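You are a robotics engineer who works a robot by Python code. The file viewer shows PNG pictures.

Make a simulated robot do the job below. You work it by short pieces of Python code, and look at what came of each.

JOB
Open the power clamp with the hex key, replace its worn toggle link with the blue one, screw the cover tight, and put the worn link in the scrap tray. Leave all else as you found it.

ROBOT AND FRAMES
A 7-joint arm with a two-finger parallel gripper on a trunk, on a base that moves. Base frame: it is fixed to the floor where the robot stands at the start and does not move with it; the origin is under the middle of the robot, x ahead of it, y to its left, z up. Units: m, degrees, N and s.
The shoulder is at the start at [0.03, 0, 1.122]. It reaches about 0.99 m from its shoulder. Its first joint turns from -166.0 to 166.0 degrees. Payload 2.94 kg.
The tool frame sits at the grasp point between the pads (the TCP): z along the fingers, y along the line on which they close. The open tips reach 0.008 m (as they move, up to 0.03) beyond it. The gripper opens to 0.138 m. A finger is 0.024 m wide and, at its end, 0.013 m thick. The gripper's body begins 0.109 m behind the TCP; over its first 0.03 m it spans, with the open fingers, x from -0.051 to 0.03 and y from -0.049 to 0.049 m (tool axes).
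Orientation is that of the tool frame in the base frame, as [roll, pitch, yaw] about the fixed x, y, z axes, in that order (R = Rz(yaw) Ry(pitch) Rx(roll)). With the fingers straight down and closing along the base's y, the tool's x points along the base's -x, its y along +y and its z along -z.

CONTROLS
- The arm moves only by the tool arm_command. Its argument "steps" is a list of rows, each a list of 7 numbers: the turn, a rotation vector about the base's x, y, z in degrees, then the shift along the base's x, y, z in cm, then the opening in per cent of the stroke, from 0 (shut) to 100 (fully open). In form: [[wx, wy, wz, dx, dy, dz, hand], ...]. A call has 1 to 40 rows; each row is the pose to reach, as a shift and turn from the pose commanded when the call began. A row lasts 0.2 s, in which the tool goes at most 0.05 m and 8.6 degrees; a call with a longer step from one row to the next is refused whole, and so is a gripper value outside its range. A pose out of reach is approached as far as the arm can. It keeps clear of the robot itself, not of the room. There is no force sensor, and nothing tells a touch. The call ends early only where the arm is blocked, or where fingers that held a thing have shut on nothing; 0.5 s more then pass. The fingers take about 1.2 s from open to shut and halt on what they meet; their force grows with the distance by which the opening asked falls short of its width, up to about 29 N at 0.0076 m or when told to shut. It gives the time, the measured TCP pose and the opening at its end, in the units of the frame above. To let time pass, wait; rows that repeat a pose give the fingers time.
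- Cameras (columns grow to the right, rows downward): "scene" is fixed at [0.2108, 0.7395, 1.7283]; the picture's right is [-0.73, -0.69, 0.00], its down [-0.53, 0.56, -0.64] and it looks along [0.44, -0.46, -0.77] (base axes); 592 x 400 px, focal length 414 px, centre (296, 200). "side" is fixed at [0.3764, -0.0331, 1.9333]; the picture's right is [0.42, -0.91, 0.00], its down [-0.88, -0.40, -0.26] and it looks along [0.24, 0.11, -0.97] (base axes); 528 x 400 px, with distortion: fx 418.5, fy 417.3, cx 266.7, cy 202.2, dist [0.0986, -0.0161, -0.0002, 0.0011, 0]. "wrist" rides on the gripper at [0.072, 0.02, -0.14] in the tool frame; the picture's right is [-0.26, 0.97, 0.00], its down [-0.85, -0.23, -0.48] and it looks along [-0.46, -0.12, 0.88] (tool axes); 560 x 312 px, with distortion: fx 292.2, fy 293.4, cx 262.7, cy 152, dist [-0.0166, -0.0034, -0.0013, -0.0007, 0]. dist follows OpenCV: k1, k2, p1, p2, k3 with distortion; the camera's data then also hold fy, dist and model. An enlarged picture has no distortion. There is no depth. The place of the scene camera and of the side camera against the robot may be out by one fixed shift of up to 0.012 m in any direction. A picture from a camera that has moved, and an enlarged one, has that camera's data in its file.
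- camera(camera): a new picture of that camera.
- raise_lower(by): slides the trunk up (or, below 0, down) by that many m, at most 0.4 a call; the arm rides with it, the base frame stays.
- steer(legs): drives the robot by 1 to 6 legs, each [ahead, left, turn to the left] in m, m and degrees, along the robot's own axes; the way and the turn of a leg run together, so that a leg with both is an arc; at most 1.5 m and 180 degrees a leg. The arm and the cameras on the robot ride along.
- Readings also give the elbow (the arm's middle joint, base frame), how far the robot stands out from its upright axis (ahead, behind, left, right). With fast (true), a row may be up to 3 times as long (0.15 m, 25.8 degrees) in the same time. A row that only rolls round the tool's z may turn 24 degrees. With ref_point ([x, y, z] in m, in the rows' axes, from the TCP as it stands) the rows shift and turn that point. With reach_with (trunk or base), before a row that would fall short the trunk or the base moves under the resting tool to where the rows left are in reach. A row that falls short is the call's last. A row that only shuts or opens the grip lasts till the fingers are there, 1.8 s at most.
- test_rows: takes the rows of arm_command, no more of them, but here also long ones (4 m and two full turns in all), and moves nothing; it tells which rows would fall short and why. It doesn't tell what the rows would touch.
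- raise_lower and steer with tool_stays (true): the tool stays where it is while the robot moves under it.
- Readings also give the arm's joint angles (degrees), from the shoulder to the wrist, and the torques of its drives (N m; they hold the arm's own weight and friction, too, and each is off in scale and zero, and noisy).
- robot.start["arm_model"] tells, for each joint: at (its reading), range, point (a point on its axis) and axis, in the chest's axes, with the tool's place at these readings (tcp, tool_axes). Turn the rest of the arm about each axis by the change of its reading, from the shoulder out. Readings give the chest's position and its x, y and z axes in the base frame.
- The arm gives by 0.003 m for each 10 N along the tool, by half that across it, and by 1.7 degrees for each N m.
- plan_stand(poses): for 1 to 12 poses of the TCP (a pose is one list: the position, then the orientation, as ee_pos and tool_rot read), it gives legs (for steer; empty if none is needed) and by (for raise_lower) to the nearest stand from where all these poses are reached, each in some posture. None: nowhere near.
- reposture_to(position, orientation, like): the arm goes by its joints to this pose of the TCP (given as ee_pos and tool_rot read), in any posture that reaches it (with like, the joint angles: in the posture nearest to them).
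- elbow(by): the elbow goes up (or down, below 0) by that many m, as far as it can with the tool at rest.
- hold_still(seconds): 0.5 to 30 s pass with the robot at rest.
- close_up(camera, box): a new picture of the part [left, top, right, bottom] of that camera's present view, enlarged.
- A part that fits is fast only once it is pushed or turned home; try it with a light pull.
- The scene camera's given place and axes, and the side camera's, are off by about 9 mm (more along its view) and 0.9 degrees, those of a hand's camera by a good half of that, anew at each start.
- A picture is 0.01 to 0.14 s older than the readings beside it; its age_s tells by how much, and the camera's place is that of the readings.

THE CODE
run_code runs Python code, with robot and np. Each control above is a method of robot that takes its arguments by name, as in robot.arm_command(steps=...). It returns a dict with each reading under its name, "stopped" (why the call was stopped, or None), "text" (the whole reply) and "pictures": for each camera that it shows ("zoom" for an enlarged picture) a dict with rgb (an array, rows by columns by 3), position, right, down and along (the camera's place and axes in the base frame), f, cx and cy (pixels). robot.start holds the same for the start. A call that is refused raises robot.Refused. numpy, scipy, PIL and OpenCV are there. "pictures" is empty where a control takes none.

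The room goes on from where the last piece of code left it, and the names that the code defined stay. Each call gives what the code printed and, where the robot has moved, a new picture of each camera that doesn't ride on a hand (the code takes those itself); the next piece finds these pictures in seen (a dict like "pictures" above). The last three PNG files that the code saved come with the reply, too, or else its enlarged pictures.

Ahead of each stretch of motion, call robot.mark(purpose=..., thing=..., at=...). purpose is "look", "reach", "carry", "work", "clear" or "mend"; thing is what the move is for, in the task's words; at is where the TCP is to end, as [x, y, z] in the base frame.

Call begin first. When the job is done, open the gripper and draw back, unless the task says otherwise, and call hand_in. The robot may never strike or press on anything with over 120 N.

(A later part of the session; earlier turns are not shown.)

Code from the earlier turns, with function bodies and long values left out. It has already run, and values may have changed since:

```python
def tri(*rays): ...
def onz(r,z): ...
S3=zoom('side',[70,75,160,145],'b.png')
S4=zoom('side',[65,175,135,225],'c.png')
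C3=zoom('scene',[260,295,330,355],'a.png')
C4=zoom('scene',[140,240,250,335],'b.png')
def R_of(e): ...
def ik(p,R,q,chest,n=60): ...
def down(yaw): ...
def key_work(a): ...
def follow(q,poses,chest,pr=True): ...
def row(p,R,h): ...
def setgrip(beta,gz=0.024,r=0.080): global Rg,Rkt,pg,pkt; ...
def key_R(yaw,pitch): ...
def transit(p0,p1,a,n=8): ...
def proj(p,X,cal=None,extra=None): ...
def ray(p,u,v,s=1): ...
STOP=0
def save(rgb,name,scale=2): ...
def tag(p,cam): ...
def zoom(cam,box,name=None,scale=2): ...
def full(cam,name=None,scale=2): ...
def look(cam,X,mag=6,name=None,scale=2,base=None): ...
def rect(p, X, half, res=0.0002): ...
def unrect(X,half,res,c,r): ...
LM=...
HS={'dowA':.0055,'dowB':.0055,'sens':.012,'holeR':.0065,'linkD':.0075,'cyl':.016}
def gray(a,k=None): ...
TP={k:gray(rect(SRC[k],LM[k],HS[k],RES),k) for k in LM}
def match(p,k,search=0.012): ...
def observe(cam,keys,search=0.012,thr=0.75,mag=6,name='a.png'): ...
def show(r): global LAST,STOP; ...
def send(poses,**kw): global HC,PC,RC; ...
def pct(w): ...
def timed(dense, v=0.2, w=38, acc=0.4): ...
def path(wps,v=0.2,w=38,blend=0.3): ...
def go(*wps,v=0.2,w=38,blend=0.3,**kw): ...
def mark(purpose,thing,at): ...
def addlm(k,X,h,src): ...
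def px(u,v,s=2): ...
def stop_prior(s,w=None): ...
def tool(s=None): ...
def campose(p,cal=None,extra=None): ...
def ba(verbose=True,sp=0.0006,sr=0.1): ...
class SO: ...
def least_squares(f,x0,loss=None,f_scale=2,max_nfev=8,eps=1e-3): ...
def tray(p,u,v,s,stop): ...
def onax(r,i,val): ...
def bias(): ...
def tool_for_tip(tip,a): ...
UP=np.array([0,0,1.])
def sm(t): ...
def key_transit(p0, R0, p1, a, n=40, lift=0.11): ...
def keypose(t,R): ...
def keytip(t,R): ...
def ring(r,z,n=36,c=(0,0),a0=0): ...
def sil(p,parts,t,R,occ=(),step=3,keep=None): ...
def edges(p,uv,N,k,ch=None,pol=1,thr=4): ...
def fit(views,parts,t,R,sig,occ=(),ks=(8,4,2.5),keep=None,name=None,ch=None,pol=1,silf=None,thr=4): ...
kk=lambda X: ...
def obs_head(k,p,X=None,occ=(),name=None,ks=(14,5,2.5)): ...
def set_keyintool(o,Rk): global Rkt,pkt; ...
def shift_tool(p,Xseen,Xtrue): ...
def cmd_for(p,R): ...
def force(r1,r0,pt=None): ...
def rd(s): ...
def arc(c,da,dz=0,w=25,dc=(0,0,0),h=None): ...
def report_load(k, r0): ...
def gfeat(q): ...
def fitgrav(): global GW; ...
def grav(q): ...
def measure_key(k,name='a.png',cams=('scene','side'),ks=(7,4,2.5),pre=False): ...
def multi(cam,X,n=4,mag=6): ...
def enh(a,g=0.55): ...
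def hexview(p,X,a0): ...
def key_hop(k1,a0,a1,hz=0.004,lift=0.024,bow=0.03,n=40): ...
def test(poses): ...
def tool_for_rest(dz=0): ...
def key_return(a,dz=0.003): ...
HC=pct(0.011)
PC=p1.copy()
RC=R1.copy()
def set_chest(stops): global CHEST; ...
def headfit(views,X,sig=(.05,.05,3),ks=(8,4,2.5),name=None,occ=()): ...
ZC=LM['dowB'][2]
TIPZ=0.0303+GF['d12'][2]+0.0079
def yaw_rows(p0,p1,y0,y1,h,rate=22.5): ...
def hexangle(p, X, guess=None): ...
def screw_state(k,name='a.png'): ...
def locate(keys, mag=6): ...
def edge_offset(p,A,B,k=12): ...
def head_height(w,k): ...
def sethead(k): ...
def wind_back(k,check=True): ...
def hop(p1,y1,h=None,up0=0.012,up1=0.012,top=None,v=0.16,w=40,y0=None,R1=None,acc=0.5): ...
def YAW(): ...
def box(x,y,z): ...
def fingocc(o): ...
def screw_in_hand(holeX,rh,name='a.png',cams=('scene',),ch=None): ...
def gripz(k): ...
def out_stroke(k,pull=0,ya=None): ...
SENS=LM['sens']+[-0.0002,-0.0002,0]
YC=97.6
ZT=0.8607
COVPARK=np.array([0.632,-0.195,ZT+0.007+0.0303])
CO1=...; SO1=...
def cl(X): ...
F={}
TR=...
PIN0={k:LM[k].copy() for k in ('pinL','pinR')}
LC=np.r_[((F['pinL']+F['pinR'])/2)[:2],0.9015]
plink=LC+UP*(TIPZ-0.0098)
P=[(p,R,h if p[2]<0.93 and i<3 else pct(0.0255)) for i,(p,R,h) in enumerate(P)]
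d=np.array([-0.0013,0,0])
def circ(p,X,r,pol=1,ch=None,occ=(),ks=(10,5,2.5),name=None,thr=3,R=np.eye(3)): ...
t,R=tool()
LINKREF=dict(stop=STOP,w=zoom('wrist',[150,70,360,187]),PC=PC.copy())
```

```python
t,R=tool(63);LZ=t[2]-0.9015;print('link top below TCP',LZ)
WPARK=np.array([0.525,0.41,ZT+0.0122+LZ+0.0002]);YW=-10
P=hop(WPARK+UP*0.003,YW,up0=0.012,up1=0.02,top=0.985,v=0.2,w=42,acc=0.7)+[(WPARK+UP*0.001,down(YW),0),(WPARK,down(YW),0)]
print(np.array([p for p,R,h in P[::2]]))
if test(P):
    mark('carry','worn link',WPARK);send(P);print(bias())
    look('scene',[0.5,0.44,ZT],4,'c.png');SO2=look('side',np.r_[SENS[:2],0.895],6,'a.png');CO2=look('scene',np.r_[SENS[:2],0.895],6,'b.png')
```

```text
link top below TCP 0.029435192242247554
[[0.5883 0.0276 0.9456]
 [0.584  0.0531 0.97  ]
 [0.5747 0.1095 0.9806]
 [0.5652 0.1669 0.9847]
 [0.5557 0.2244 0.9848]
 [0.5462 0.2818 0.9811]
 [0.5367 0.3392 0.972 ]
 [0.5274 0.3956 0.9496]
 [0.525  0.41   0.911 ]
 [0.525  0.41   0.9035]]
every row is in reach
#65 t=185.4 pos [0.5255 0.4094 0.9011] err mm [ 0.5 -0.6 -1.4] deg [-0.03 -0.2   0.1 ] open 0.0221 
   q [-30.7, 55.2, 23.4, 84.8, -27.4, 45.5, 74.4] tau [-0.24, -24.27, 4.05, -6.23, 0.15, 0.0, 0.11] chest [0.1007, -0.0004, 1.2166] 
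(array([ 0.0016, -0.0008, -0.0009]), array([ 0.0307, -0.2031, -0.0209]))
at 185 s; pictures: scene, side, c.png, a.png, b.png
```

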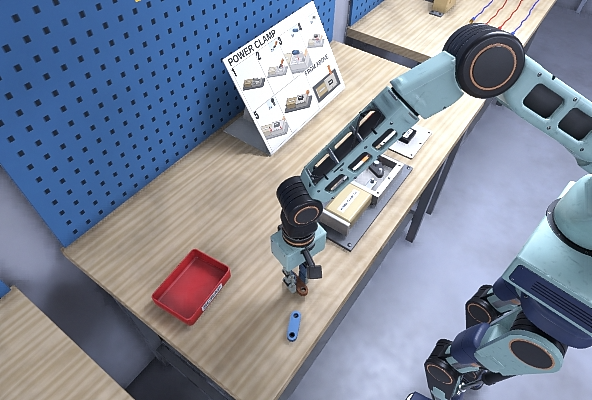

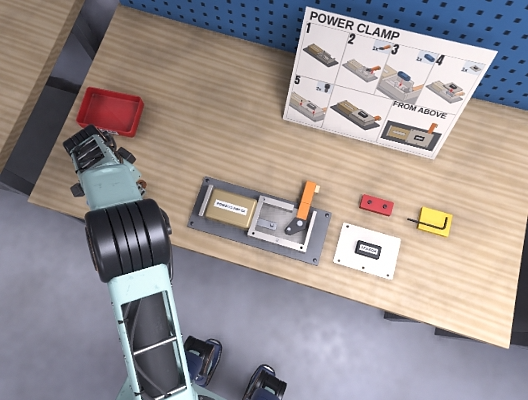

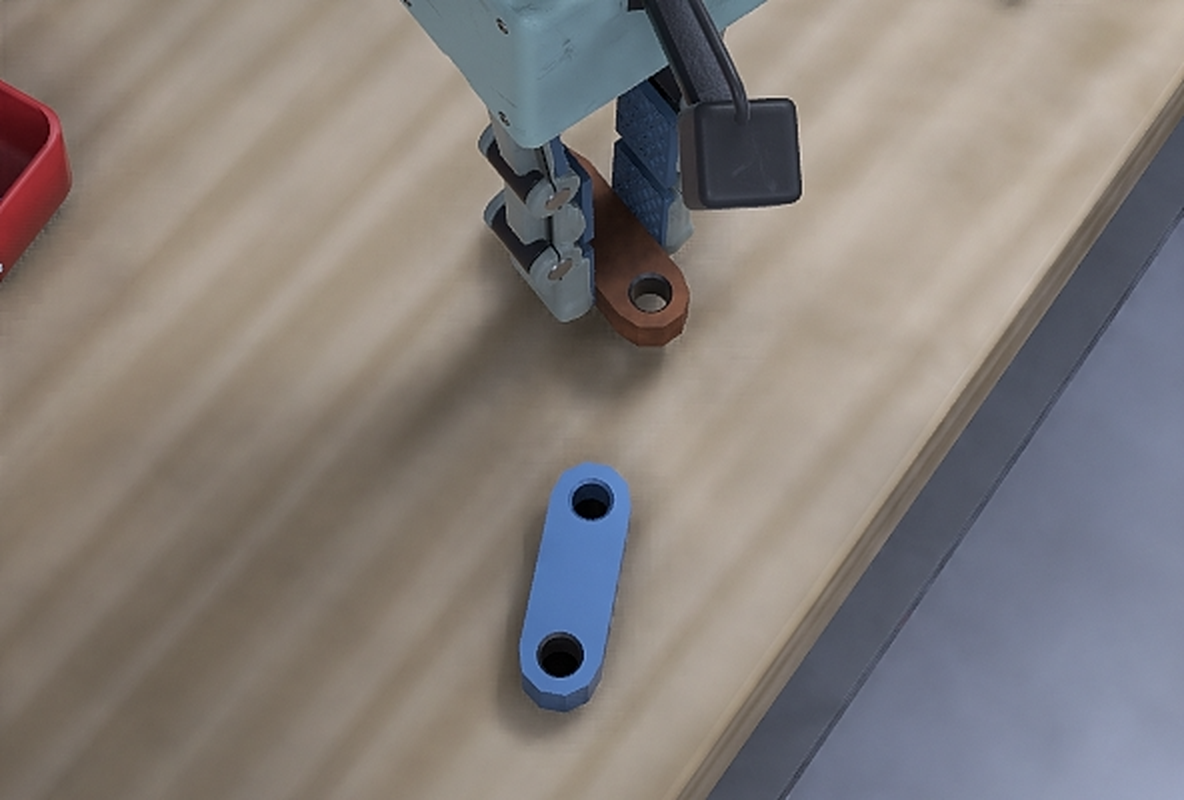

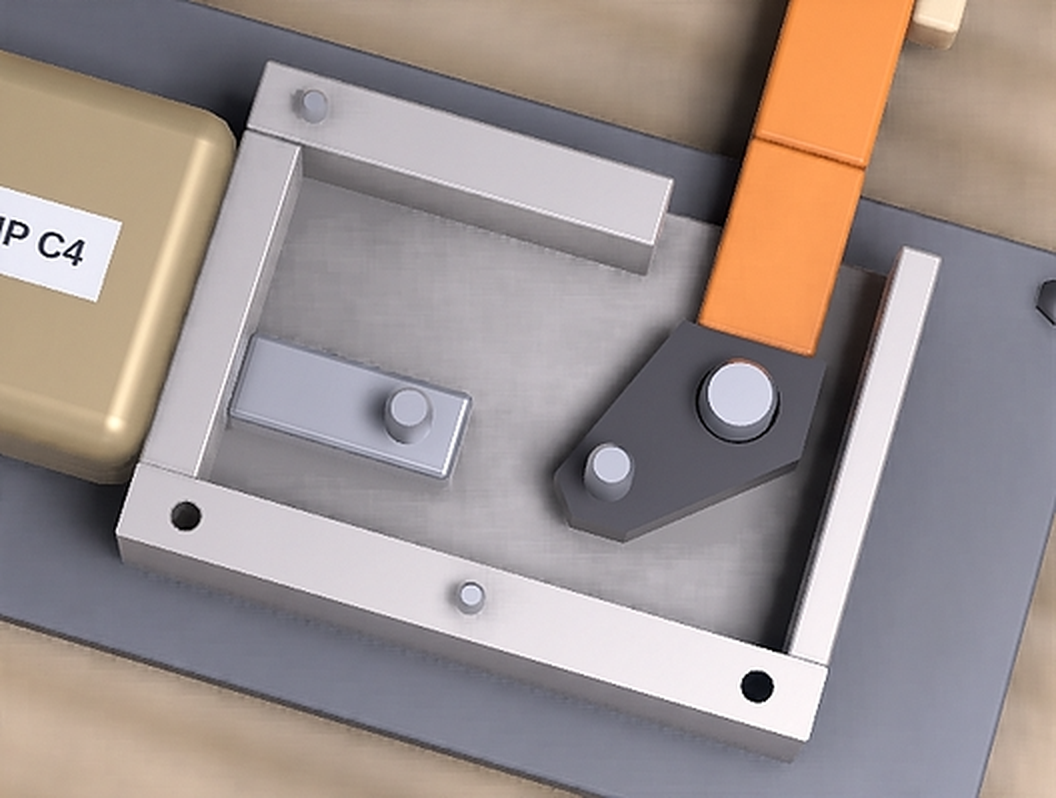

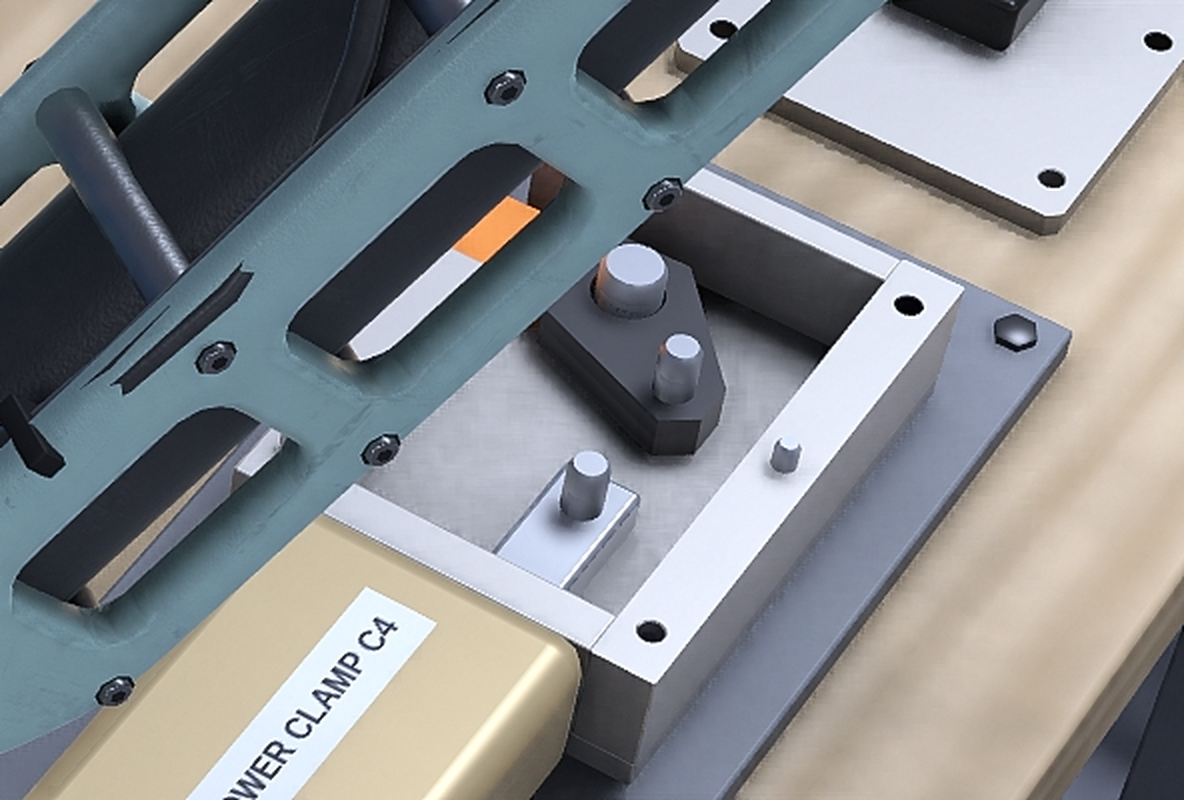

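```python
stop_prior(63,LINKREF['w']);LZ=tool(63)[0][2]-0.9015;print(LZ)
t,R=tool();dz=t[2]-LZ-0.012-ZT;print('gap',dz)
def pins(ps):
    out={}
    for k in ('pinL','pinR'):
        out[k]=fit(ps,[ring(.0037,0,48)],PIN0[k],np.eye(3),[2,2,.05,.01,.01,.01],ks=(5,4,2.5),pol=-1)[0];print(k,cl(out[k]),((out[k]-PIN0[k])*1000).round(2))
    print('spacing',np.linalg.norm(out['pinL']-out['pinR']));return out
pins([SO1,CO1]);PIN=pins([SO2,CO2])
mark('carry','worn link',PC-UP*dz)
go((PC-UP*(dz+0.0002),),v=0.025);print(bias())
look('scene',[0.5,0.44,ZT],4,'c.png');
```

```text
0.01914367588768373
gap 0.009741986000608382
  fit d [-0.08  0.04  0.   -0.   -0.   -0.  ] n [48, 48] med res 0.37
pinL [36.  24.  -2.1] [-0.08  0.04  0.  ]
  fit d [-0.01 -0.05  0.01 -0.   -0.   -0.  ] n [48, 48] med res 0.37
pinR [ 36.1 -20.1  -2.1] [-0.01 -0.05  0.01]
spacing 0.04406555304906175
  fit d [-0.09  0.05  0.01 -0.   -0.   -0.  ] n [48, 48] med res 0.25
pinL [36.  24.  -2.1] [-0.09  0.05  0.01]
  fit d [ 0.37 -0.16  0.92 -0.   -0.   -0.  ] n [47, 48] med res 0.26
pinR [ 36.5 -20.2  -1.2] [ 0.37 -0.16  0.92]
spacing 0.04424894246144887
#66 t=186.3 pos [0.5247 0.4093 0.893 ] err mm [-0.3 -0.7  0.4] deg [-0.02 -0.1   0.1 ] open 0.0221 
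   q [-31.0, 56.2, 23.0, 84.6, -27.6, 44.8, 74.6] tau [0.04, -25.46, 3.54, -6.15, 0.01, -0.1, 0.19] chest [0.1007, -0.0003, 1.2166] 
(array([ 0.0006, -0.0005, -0.0004]), array([ 0.0019, -0.1379, -0.0378]))
at 186 s; pictures: scene, side, c.png
```

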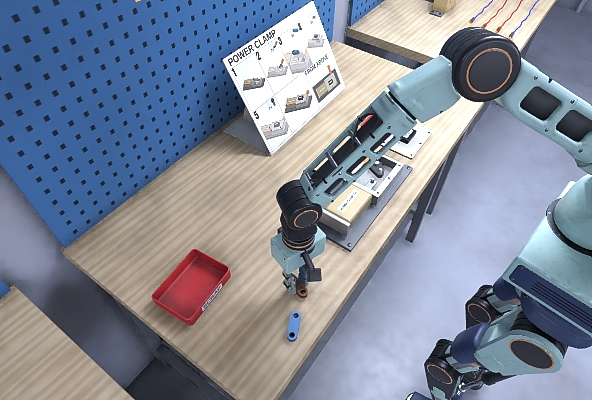

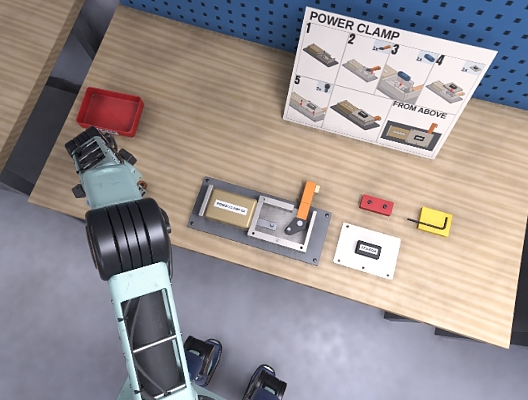

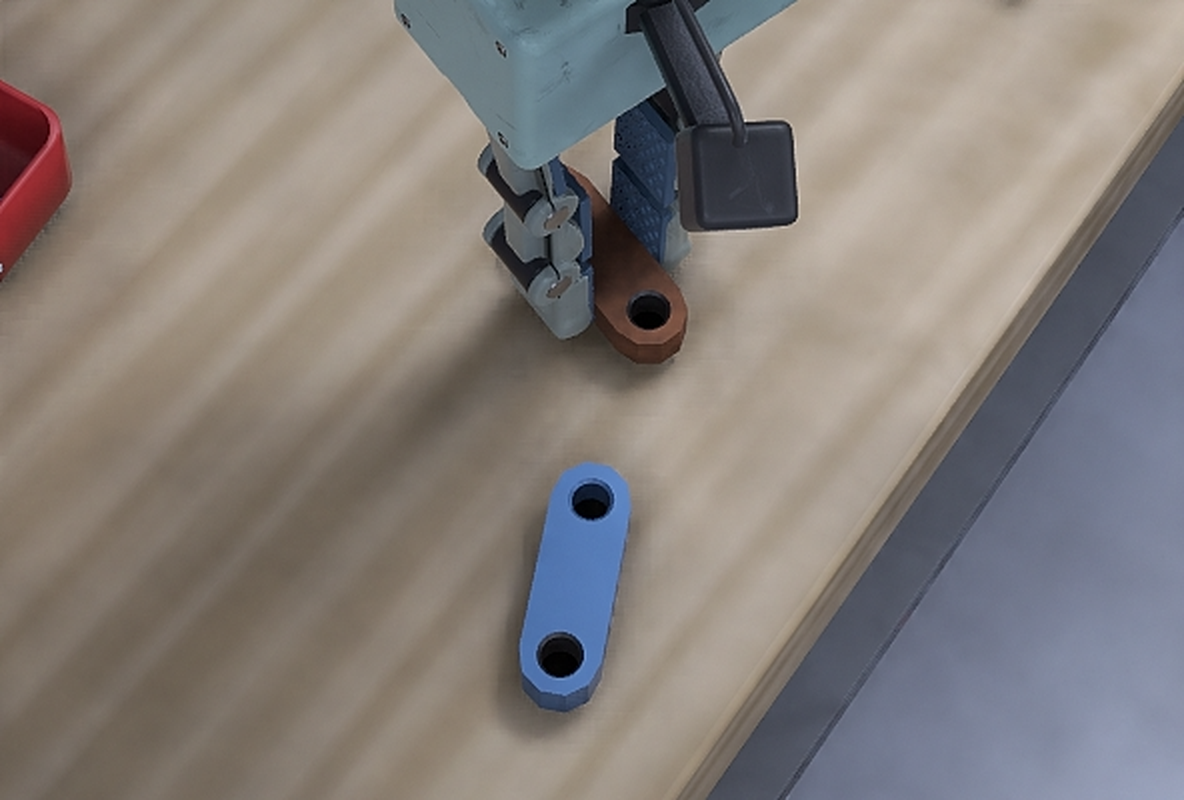

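```python
bD=tri(ray(S4,384,423,2),ray(C3,552,531,2))[0];bP=tri(ray(S4,648,386,2),ray(C3,604,272,2))[0]
BC=(bD+bP)/2;YBl=float(np.degrees(np.arctan2(*(bD-bP)[[1,0]])))-180;print(BC,YBl)
pb=np.r_[BC[:2],ZT+0.012+0.0195]
send([(PC.copy(),RC,pct(0.032))])
P=hop(pb,YBl,up0=0.016,up1=0.016,top=0.925,w=42)
if test(P):
    mark('reach','blue link',pb);send(P);print(bias())
    w=zoom('wrist',[150,70,360,187],'a.png');t,R=tool()
    blue=lambda a:a[...,2]-a[...,0]
    h1=circ(w,bD,.0062,ch=blue,ks=(14,7,3),name='b.png');print(R.T@(h1-t),h1-bD)
```

```text
[0.4658 0.4844 0.8732] -57.25608504345074
#67 t=186.9 pos [0.5248 0.4093 0.8932] err mm [-0.2 -0.7  0.6] deg [ 0.06 -0.21  0.1 ] open 0.0315 
   q [-31.0, 56.2, 23.0, 84.6, -27.6, 44.8, 74.6] tau [0.25, -24.64, 3.68, -5.65, 0.07, -0.05, 0.14] chest [0.1006, -0.0004, 1.2167] 
every row is in reach
#68 t=189.4 pos [0.4656 0.4854 0.8926] err mm [-0.2  1.   0.4] deg [-0.25 -0.16 -0.14] open 0.0315 
   q [-47.2, 57.3, 13.1, 78.6, -15.6, 46.0, 122.7] tau [0.18, -26.03, 1.41, -6.08, 0.02, -0.16, 0.08] chest [0.1005, -0.0002, 1.2165] 
(array([ 0.0006,  0.0003, -0.0003]), array([-0.2179, -0.1059, -0.1804]))
  fit d [-0.5  -0.42  0.   -0.   -0.   -0.  ] n [60] med res 0.12
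[ 0.0221 -0.0014  0.0187] [-0.0005 -0.0004  0.    ]
at 189 s; pictures: scene, side, a.png, b.png
```

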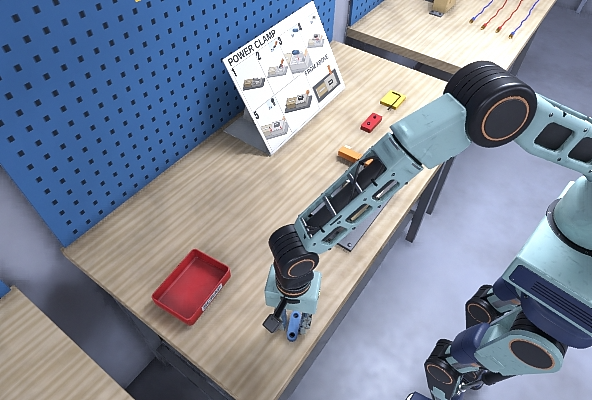

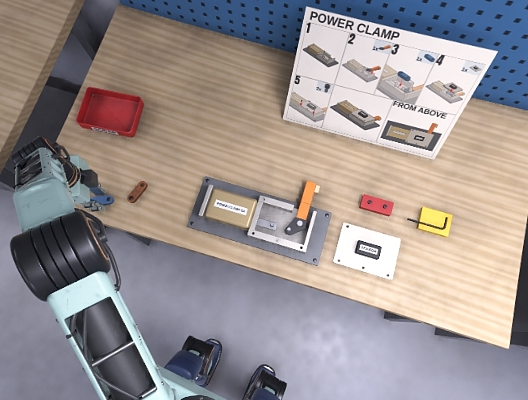

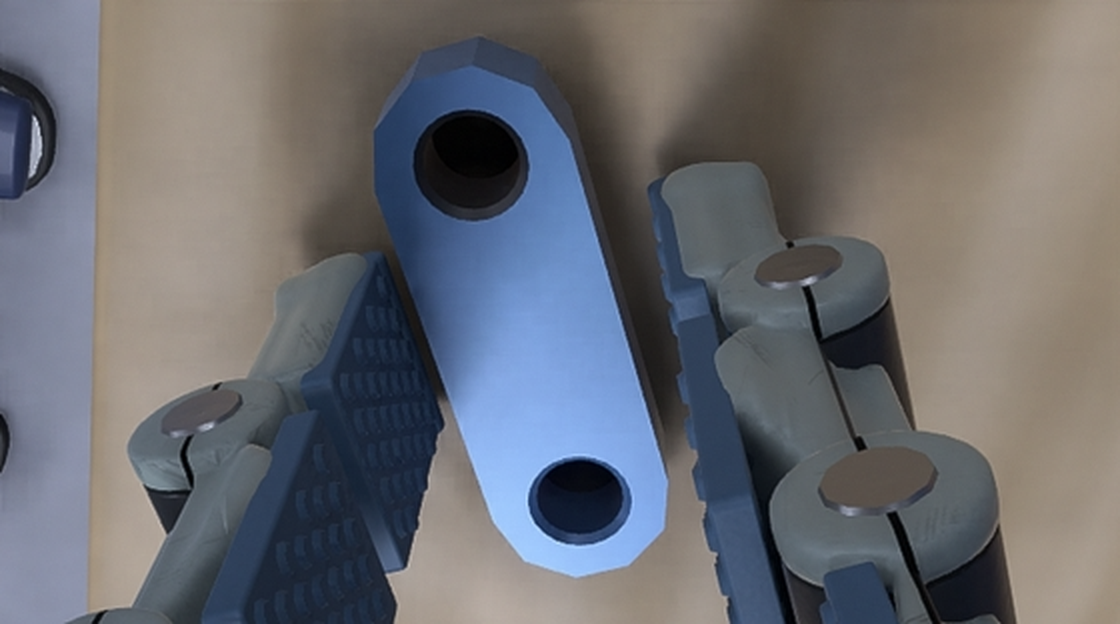

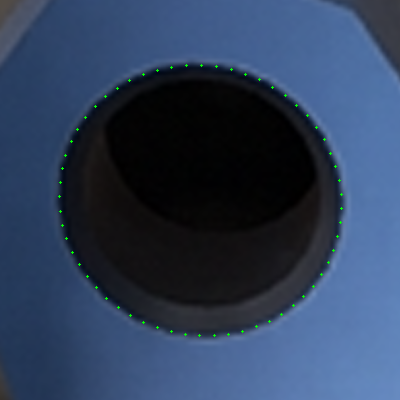

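```python
send([(PC.copy(),RC,0)]);tool();WB=zoom('wrist',[150,70,360,187])
PM=(PIN['pinL']+PIN['pinR'])/2;YP=float(np.degrees(np.arctan2(*(PIN['pinL']-PIN['pinR'])[[1,0]])));print(PM,YP)
p1=np.r_[PM[:2]+[-0.0004,0],0.9046+0.0035+0.012+0.0187]
P=hop(p1,YP,up0=0.015,up1=0.012,top=0.985,v=0.2,w=42,acc=0.7)
print(np.array([p for p,R,h in P[::2]]))
if test(P):
    mark('carry','blue link',np.r_[PM[:2],0.9202]);send(P);locate(['pivot','cyl']);print(bias())
    w=zoom('wrist',[150,70,360,187],'a.png');c=look('scene',LC,6,'c.png')
```

```text
#69 t=190.1 pos [0.467  0.4846 0.8935] err mm [1.2 0.2 1.3] deg [-0.31 -0.08 -0.14] open 0.0218 
   q [-47.2, 57.2, 13.1, 78.6, -15.5, 46.1, 122.7] tau [0.22, -25.05, 1.9, -6.96, 0.06, -0.01, 0.12] chest [0.1006, -0.0004, 1.2165] 
[0.5894 0.0275 0.9042] 98.23602699876267
[[0.4658 0.4844 0.8976]
 [0.4696 0.4703 0.9359]
 [0.4821 0.4242 0.9606]
 [0.4947 0.3772 0.9727]
 [0.5074 0.3301 0.9797]
 [0.5201 0.2831 0.9837]
 [0.5328 0.2361 0.9854]
 [0.5454 0.1891 0.985 ]
 [0.5581 0.1421 0.9825]
 [0.5708 0.0951 0.9772]
 [0.5832 0.0489 0.9669]
 [0.589  0.0275 0.9442]]
every row is in reach
#70 t=195.4 pos [0.5895 0.0282 0.9386] err mm [ 0.5  0.7 -0.2] deg [-0.17 -0.23 -0.14] open 0.0218 
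   q [32.6, 47.3, 46.5, 110.9, -50.0, 44.4, -54.7] tau [-0.25, -18.2, 6.09, -4.38, 0.01, -0.14, 0.16] chest [0.1005, -0.0008, 1.2183] 
  located by ['pivot', 'cyl'] [ 0.04  0.69  0.32  0.01 -0.01  0.06]
(array([ 0.0009,  0.0005, -0.0002]), array([-0.1863, -0.2199, -0.2194]))
at 195 s; pictures: scene, side, a.png, c.png
```

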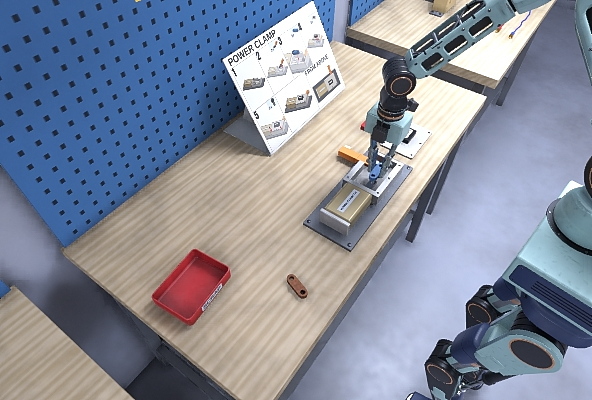

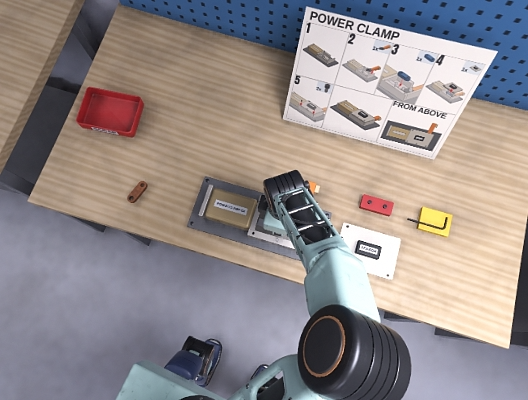

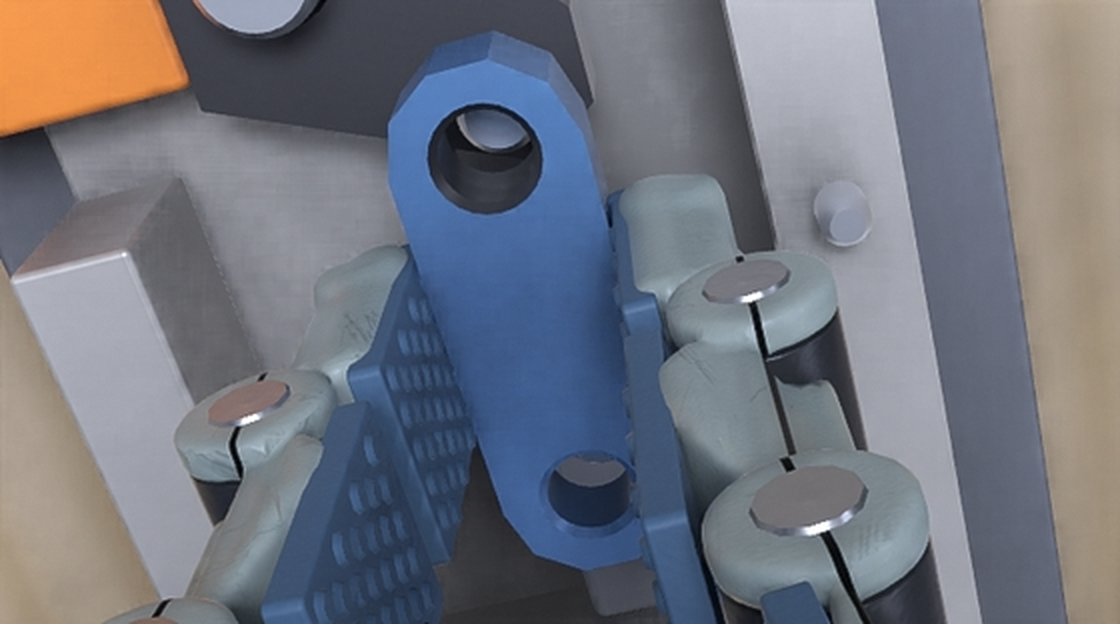

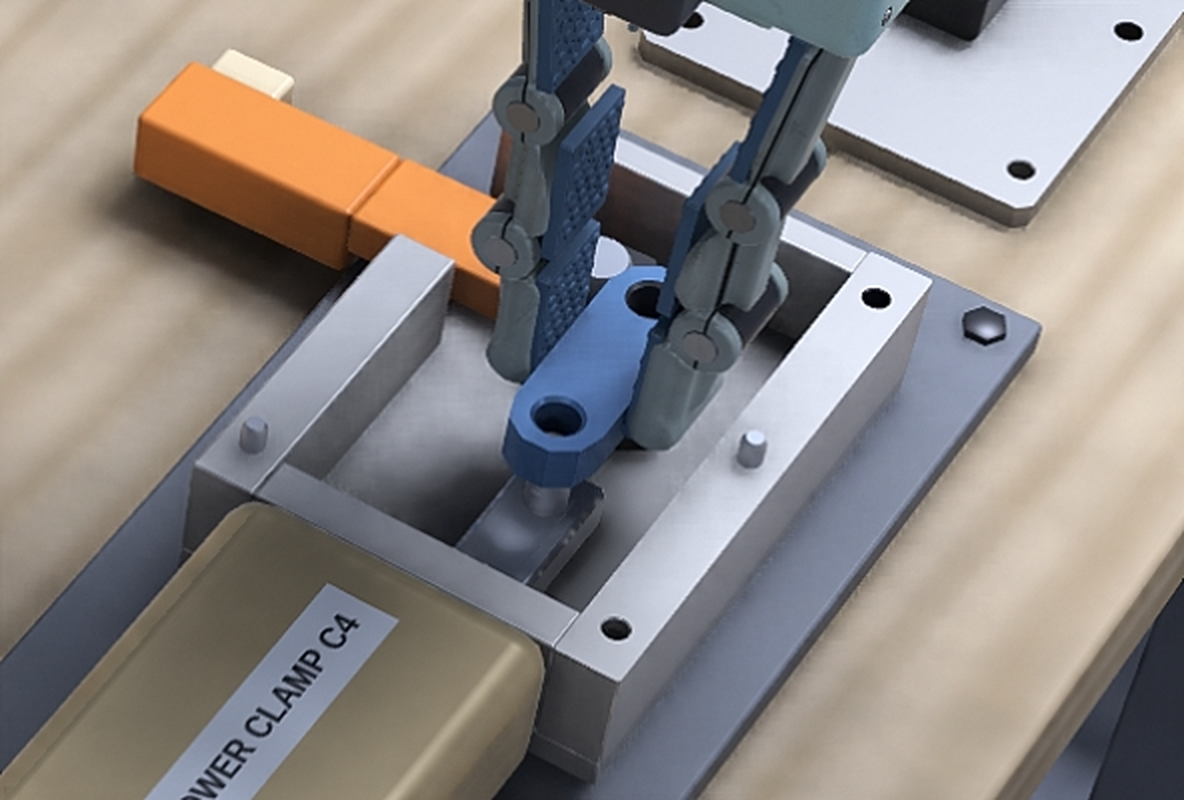

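```python
def link_pose(name='b.png'):
    t,R=tool();w=zoom('wrist',[150,70,360,187],'a.png');c=look('scene',LC,6,'c.png')
    hR=circ(w,t+R@[.022,0,.0187],.0062,ch=lambda a:a[...,2],ks=(8,5,3))
    X=t+R@[-.022,0,.0187]
    hL=fit([w,c],[ring(.0053,-.0009,60)],X,np.eye(3),[2,2,1,.01,.01,.01],ks=(6,4,2.5),ch=lambda a:a[...,2],name=name,keep=None,thr=2)[0]
    print('R hole-pin',((hR-PIN['pinR'])*1000).round(2),'L hole-pin',((hL-PIN['pinL'])*1000).round(2),'in tool',(R.T@(hR-t)*1000).round(1),(R.T@(hL-t)*1000).round(1))
    return hR,hL
hR,hL=link_pose()
print('pinR seen',(onz(ray(w,494,116,2),PIN['pinR'][2])-PIN['pinR'])*1000,'dowB seen',(onz(ray(w,846,227,2),F['dowB'][2])-F['dowB'])*1000)
```

```text
fit d [-0.22 -0.39  0.   -0.   -0.   -0.  ] n [60] med res 0.01
  fit d [-0.14 -0.51 -1.14  0.   -0.   -0.  ] n [57, 39] med res 0.37
R hole-pin [ 0.3   0.19 15.37] L hole-pin [ 0.57 -0.14 14.97] in tool [22.4  0.3 18.7] [-21.5   0.2  19.8]
pinR seen [0.2059 0.0309 0.    ] dowB seen [-0.3458  0.5823  0.    ]
at 195 s; pictures: a.png, c.png, b.png
```

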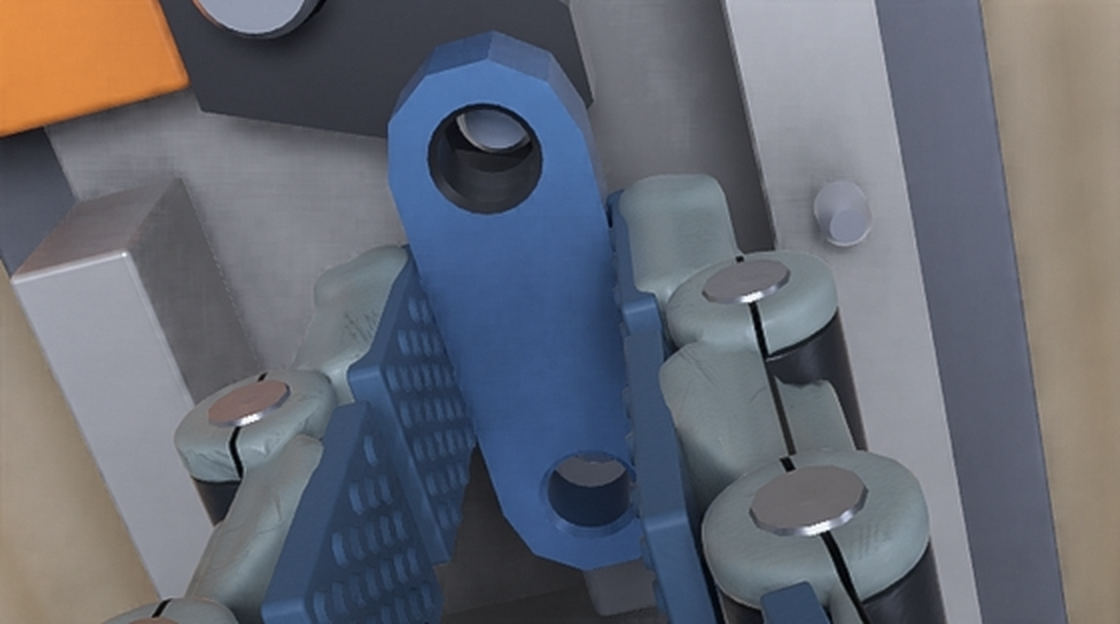

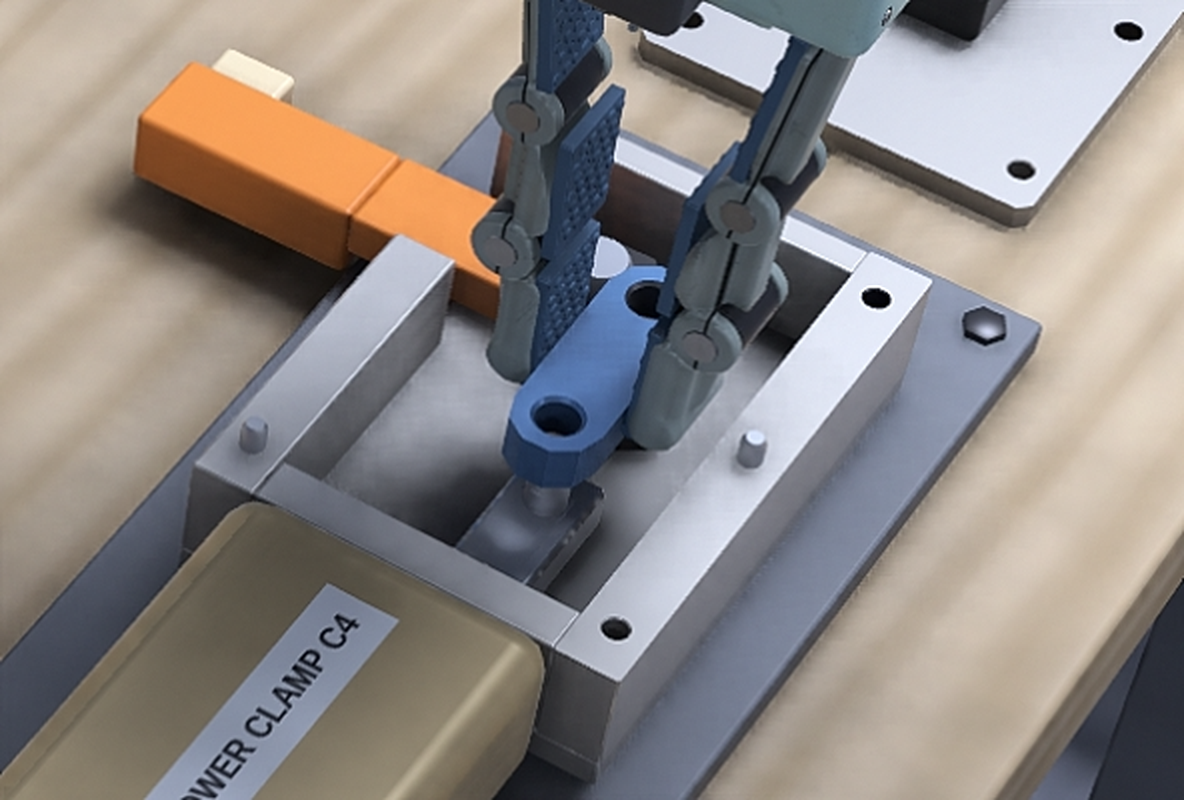

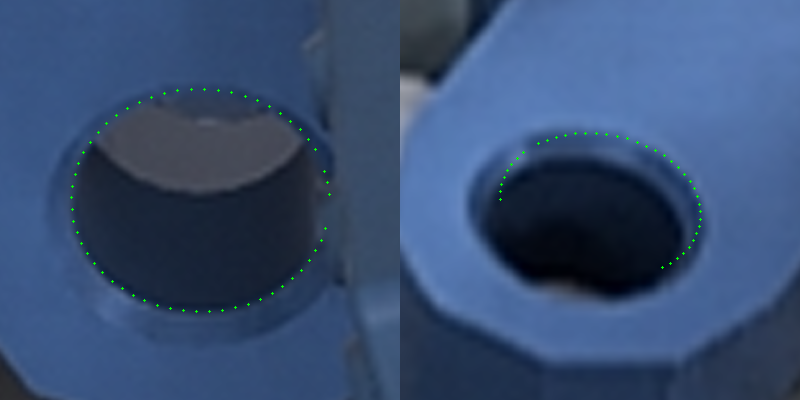

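```python
mark('work','seat blue link on its pins',np.r_[PM[:2],0.9202])
d=np.array([-0.0004,0,0])
send([(PC+d*min(1,f*4)-UP*0.009*f,RC,HC) for f in (0.15,0.4,0.65,0.85,1)]);print(bias())
zoom('wrist',[150,70,360,187],'a.png');look('scene',LC,6,'c.png');
```

```text
#71 t=196.7 pos [0.5894 0.0269 0.9294] err mm [ 0.8 -0.6 -0.4] deg [-0.17 -0.23 -0.24] open 0.0218 
   q [31.9, 48.1, 45.5, 110.9, -50.9, 43.4, -54.1] tau [-0.07, -19.44, 6.52, -4.42, -0.03, -0.34, 0.19] chest [0.1004, -0.0007, 1.2183] 
(array([ 0.0013, -0.0004, -0.0009]), array([-0.1981, -0.2071, -0.3097]))
at 197 s; pictures: scene, side, a.png, c.png
```

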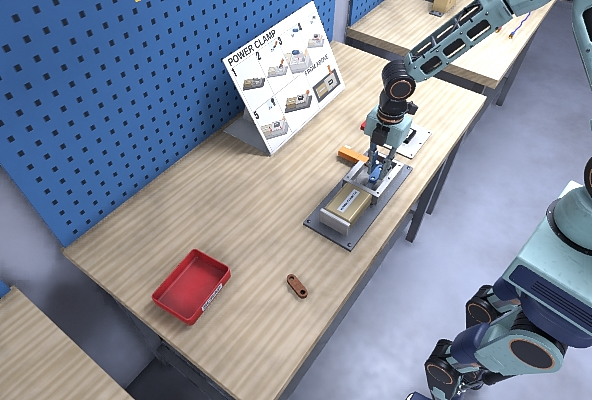

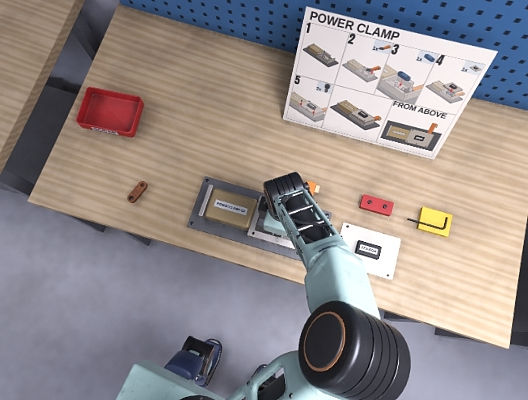

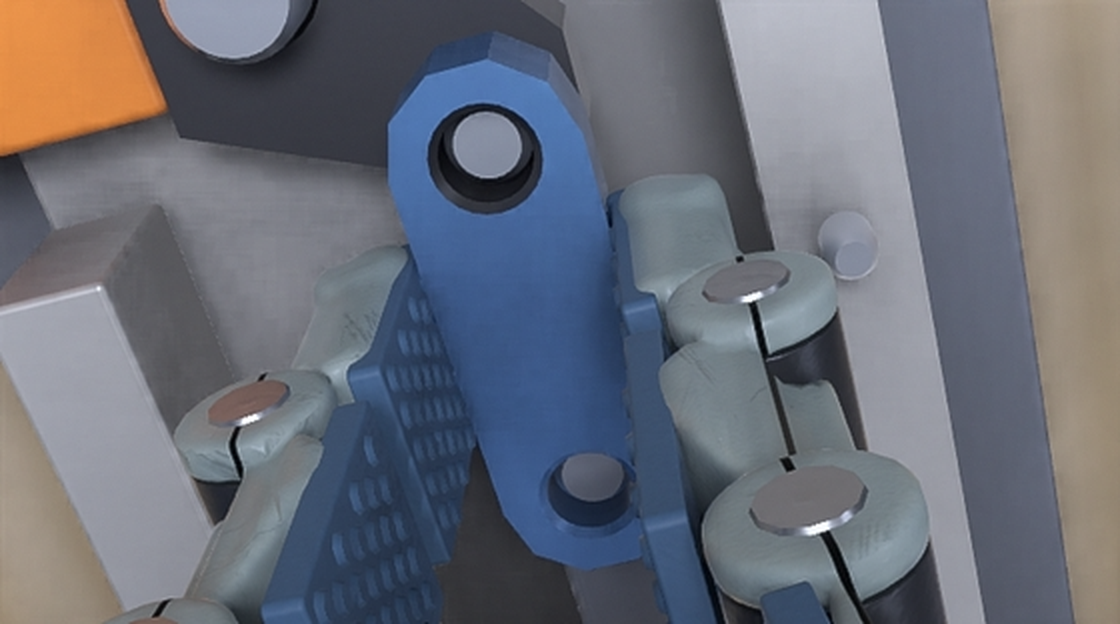

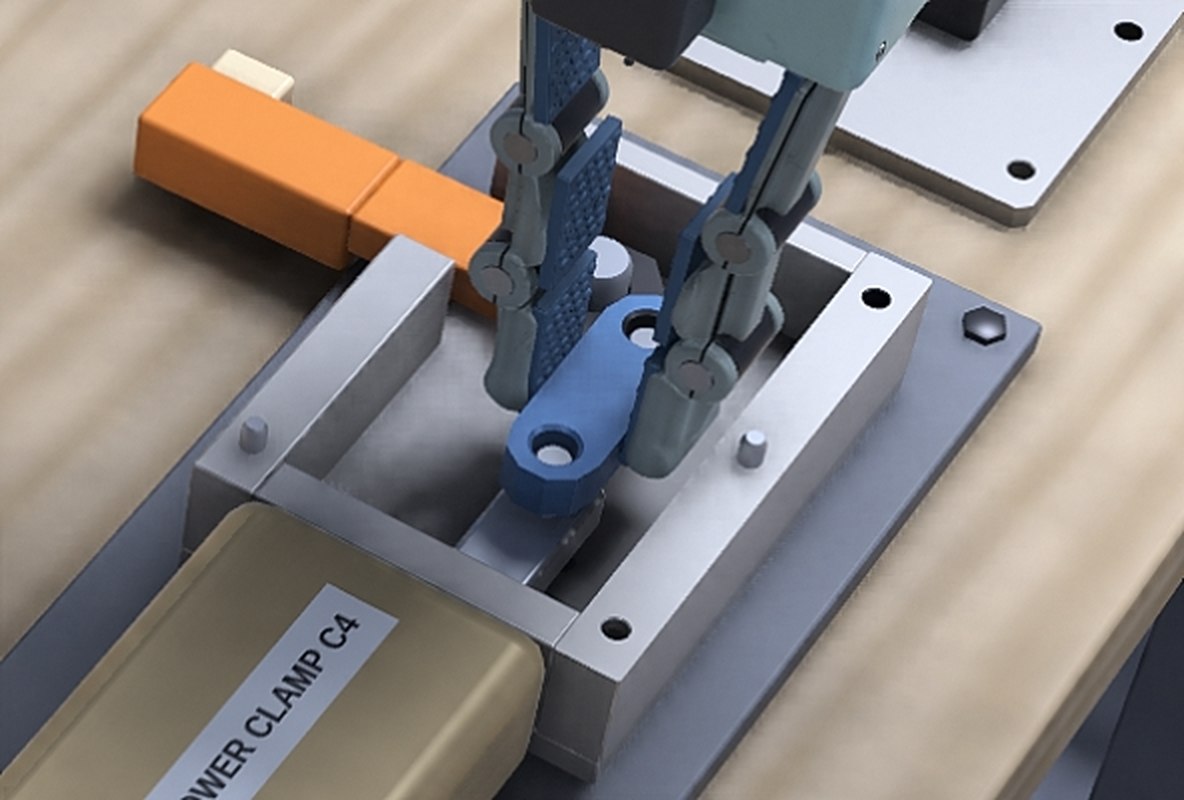

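```python
go((np.r_[PC[:2],0.9178],),v=0.018);print(bias())
w=zoom('wrist',[150,70,360,187],'a.png');c=look('scene',LC,6,'c.png');save(LINKREF['w']['rgb'],'b.png')
```

```text
#72 t=198.2 pos [0.5891 0.0296 0.9227] err mm [0.5 2.1 4.9] deg [ 0.03 -0.2  -0.24] open 0.0218 
   q [31.4, 48.9, 44.7, 110.7, -51.5, 42.8, -53.8] tau [-0.97, -12.97, 3.49, -2.98, -0.15, -0.8, 0.18] chest [0.0991, -0.0003, 1.2178] 
(array([0.0009, 0.0004, 0.0043]), array([-0.0277, -0.1688, -0.2901]))
at 198 s; pictures: scene, side, a.png, c.png, b.png
```

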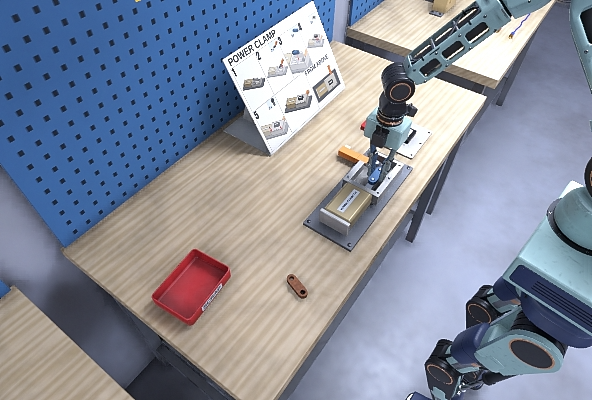

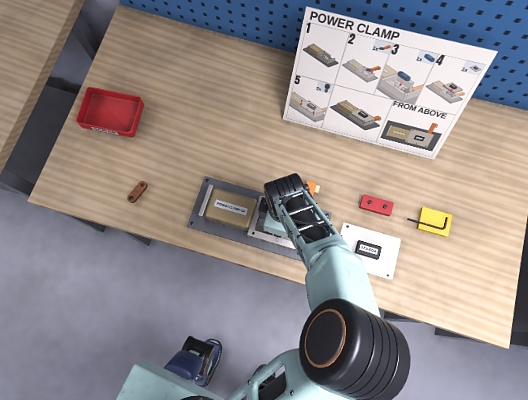

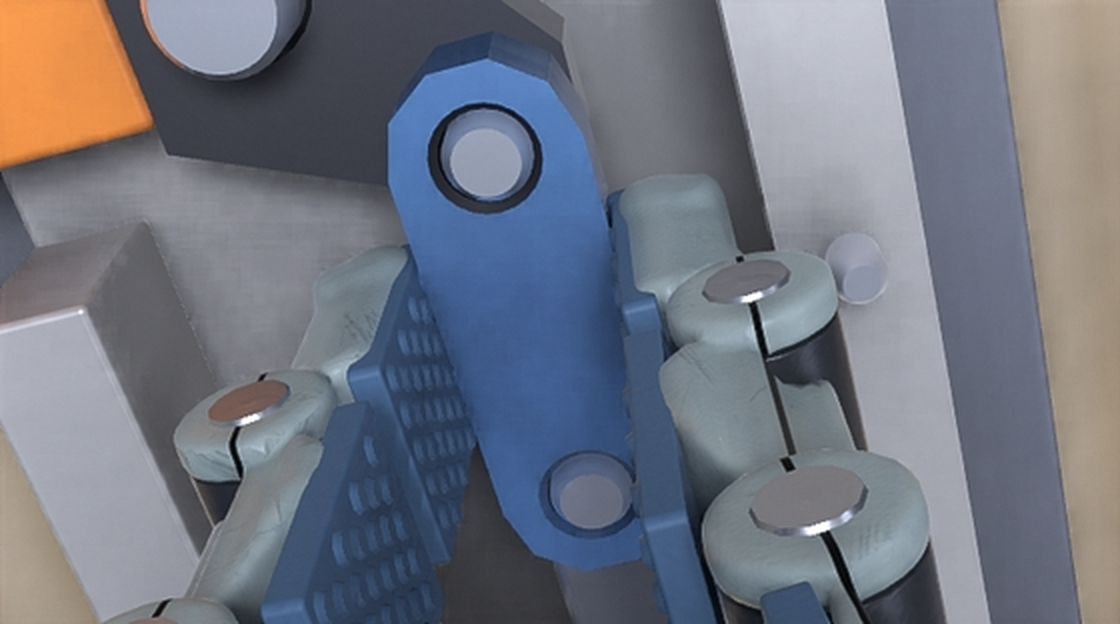

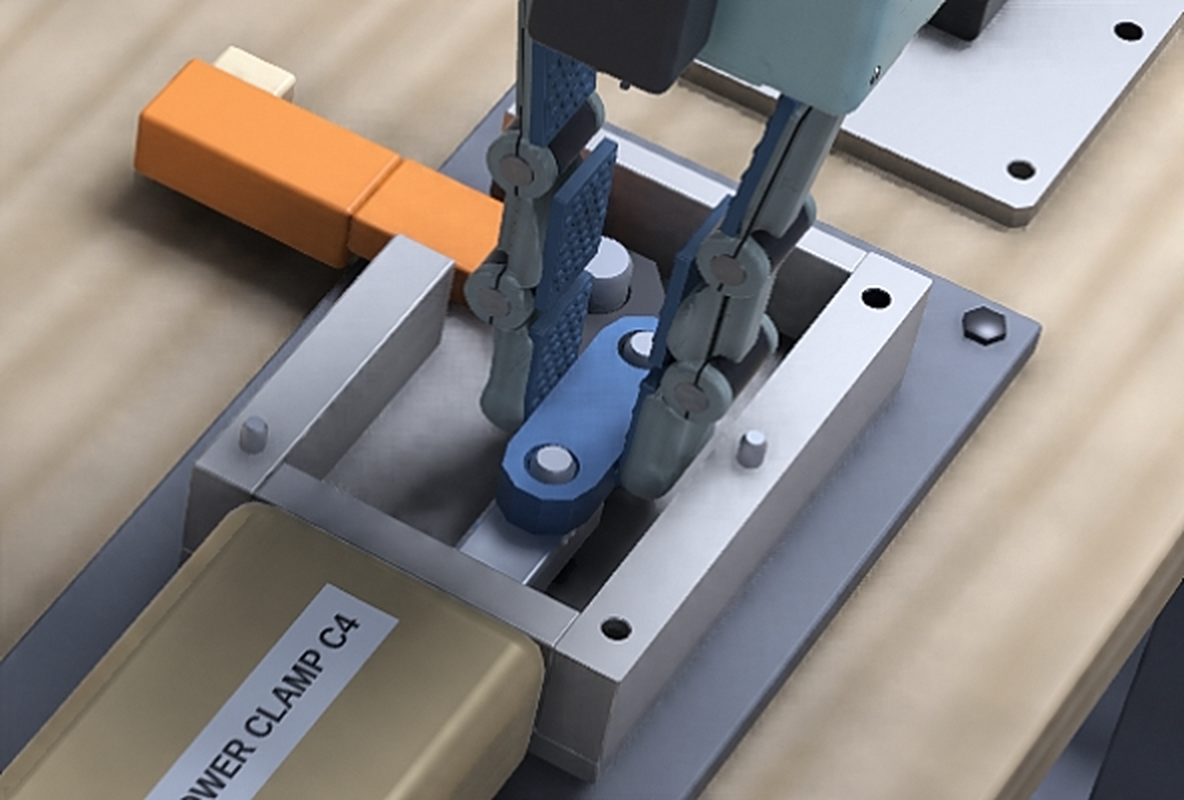

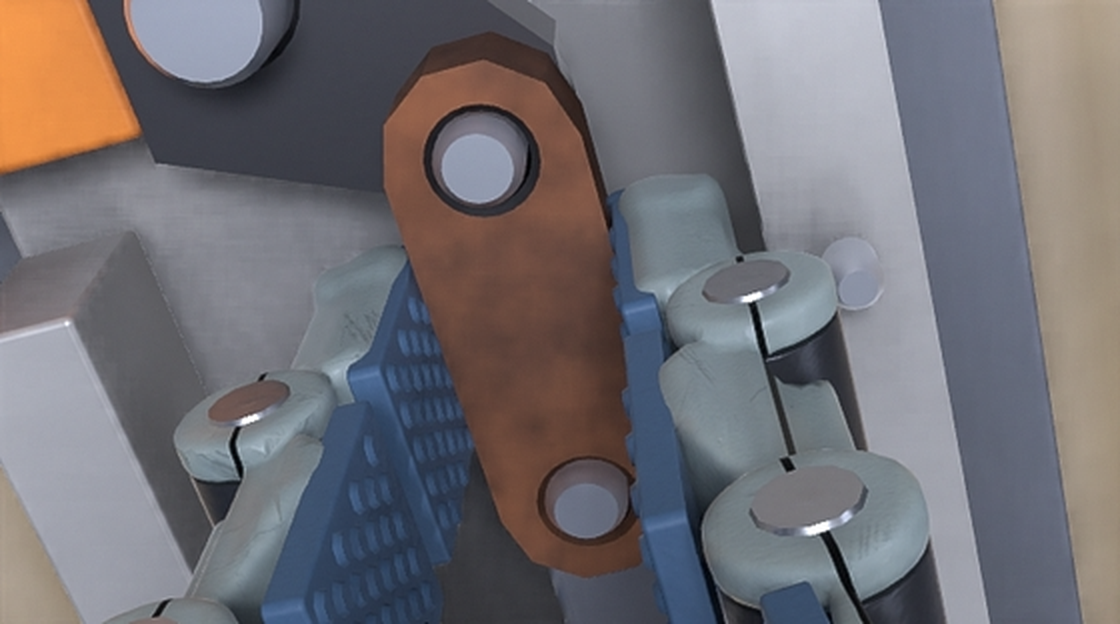

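```python
p0=PC+[0.0003,0,0.004]
mark('clear','blue link',p0+UP*0.03)
send([(p0,RC,0),(p0,RC,pct(0.0255))])
LM['sensP']=COVPARK*[1,1,0]+[0,0,ZT+0.007+(LM['sens'][2]-ZC)];HS['sensP']=HS['sens'];TP['sensP']=TP['sens']
for c_ in ('side','scene'):
    X,sc=match(look(c_,LM['sensP']),'sensP',0.005);print(X,sc)
    if c_=='side':Xs=X
pc2=np.r_[Xs[:2]+[-0.0006,0],ZT+0.007+0.0306]
P=hop(pc2,YC,h=pct(0.044),up0=0.028,up1=0.022,top=0.97,acc=0.7)
if test(P):
    mark('reach','cover',pc2);send(P);print(bias())
    SO3=look('side',np.r_[SENS[:2],0.895],5.5,'a.png');CO3=look('scene',np.r_[SENS[:2],0.895],6,'b.png');full('wrist','c.png')
    pins([SO3,CO3])
```

```text
#73 t=199.2 pos [0.5896 0.0282 0.9215] err mm [ 0.7  0.7 -0.3] deg [-0.07 -0.21 -0.24] open 0.0254 
   q [31.3, 48.9, 44.6, 110.8, -51.5, 42.6, -53.7] tau [0.48, -19.31, 6.17, -3.96, 0.07, -0.07, 0.17] chest [0.0999, -0.0003, 1.2174] 
[ 0.6318 -0.1951  0.8851] 0.9831972718238831
[ 0.6314 -0.1939  0.8851] 0.6511532664299011
every row is in reach
#74 t=202.3 pos [ 0.6311 -0.1951  0.8986] err mm [-0.1  0.   0.3] deg [ 0.  -0.  -0.2] open 0.0437 
   q [51.1, 59.2, 43.7, 92.9, -50.9, 49.6, -84.0] tau [0.05, -22.29, 6.89, -4.31, -0.04, -0.13, 0.18] chest [0.0998, -0.0003, 1.217] 
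(array([-0.0003, -0.0003,  0.0006]), array([ 0.046 , -0.0821, -0.219 ]))
  fit d [-0.09  0.05  0.   -0.   -0.   -0.  ] n [48, 48] med res 0.25
pinL [36.  24.  -2.1] [-0.09  0.05  0.  ]
  fit d [ 0.14  0.08  0.   -0.   -0.   -0.  ] n [48, 48] med res 0.27
pinR [ 36.3 -20.   -2.1] [0.14 0.08 0.  ]
spacing 0.04397962028596817
at 202 s; pictures: scene, side, a.png, b.png, c.png
```

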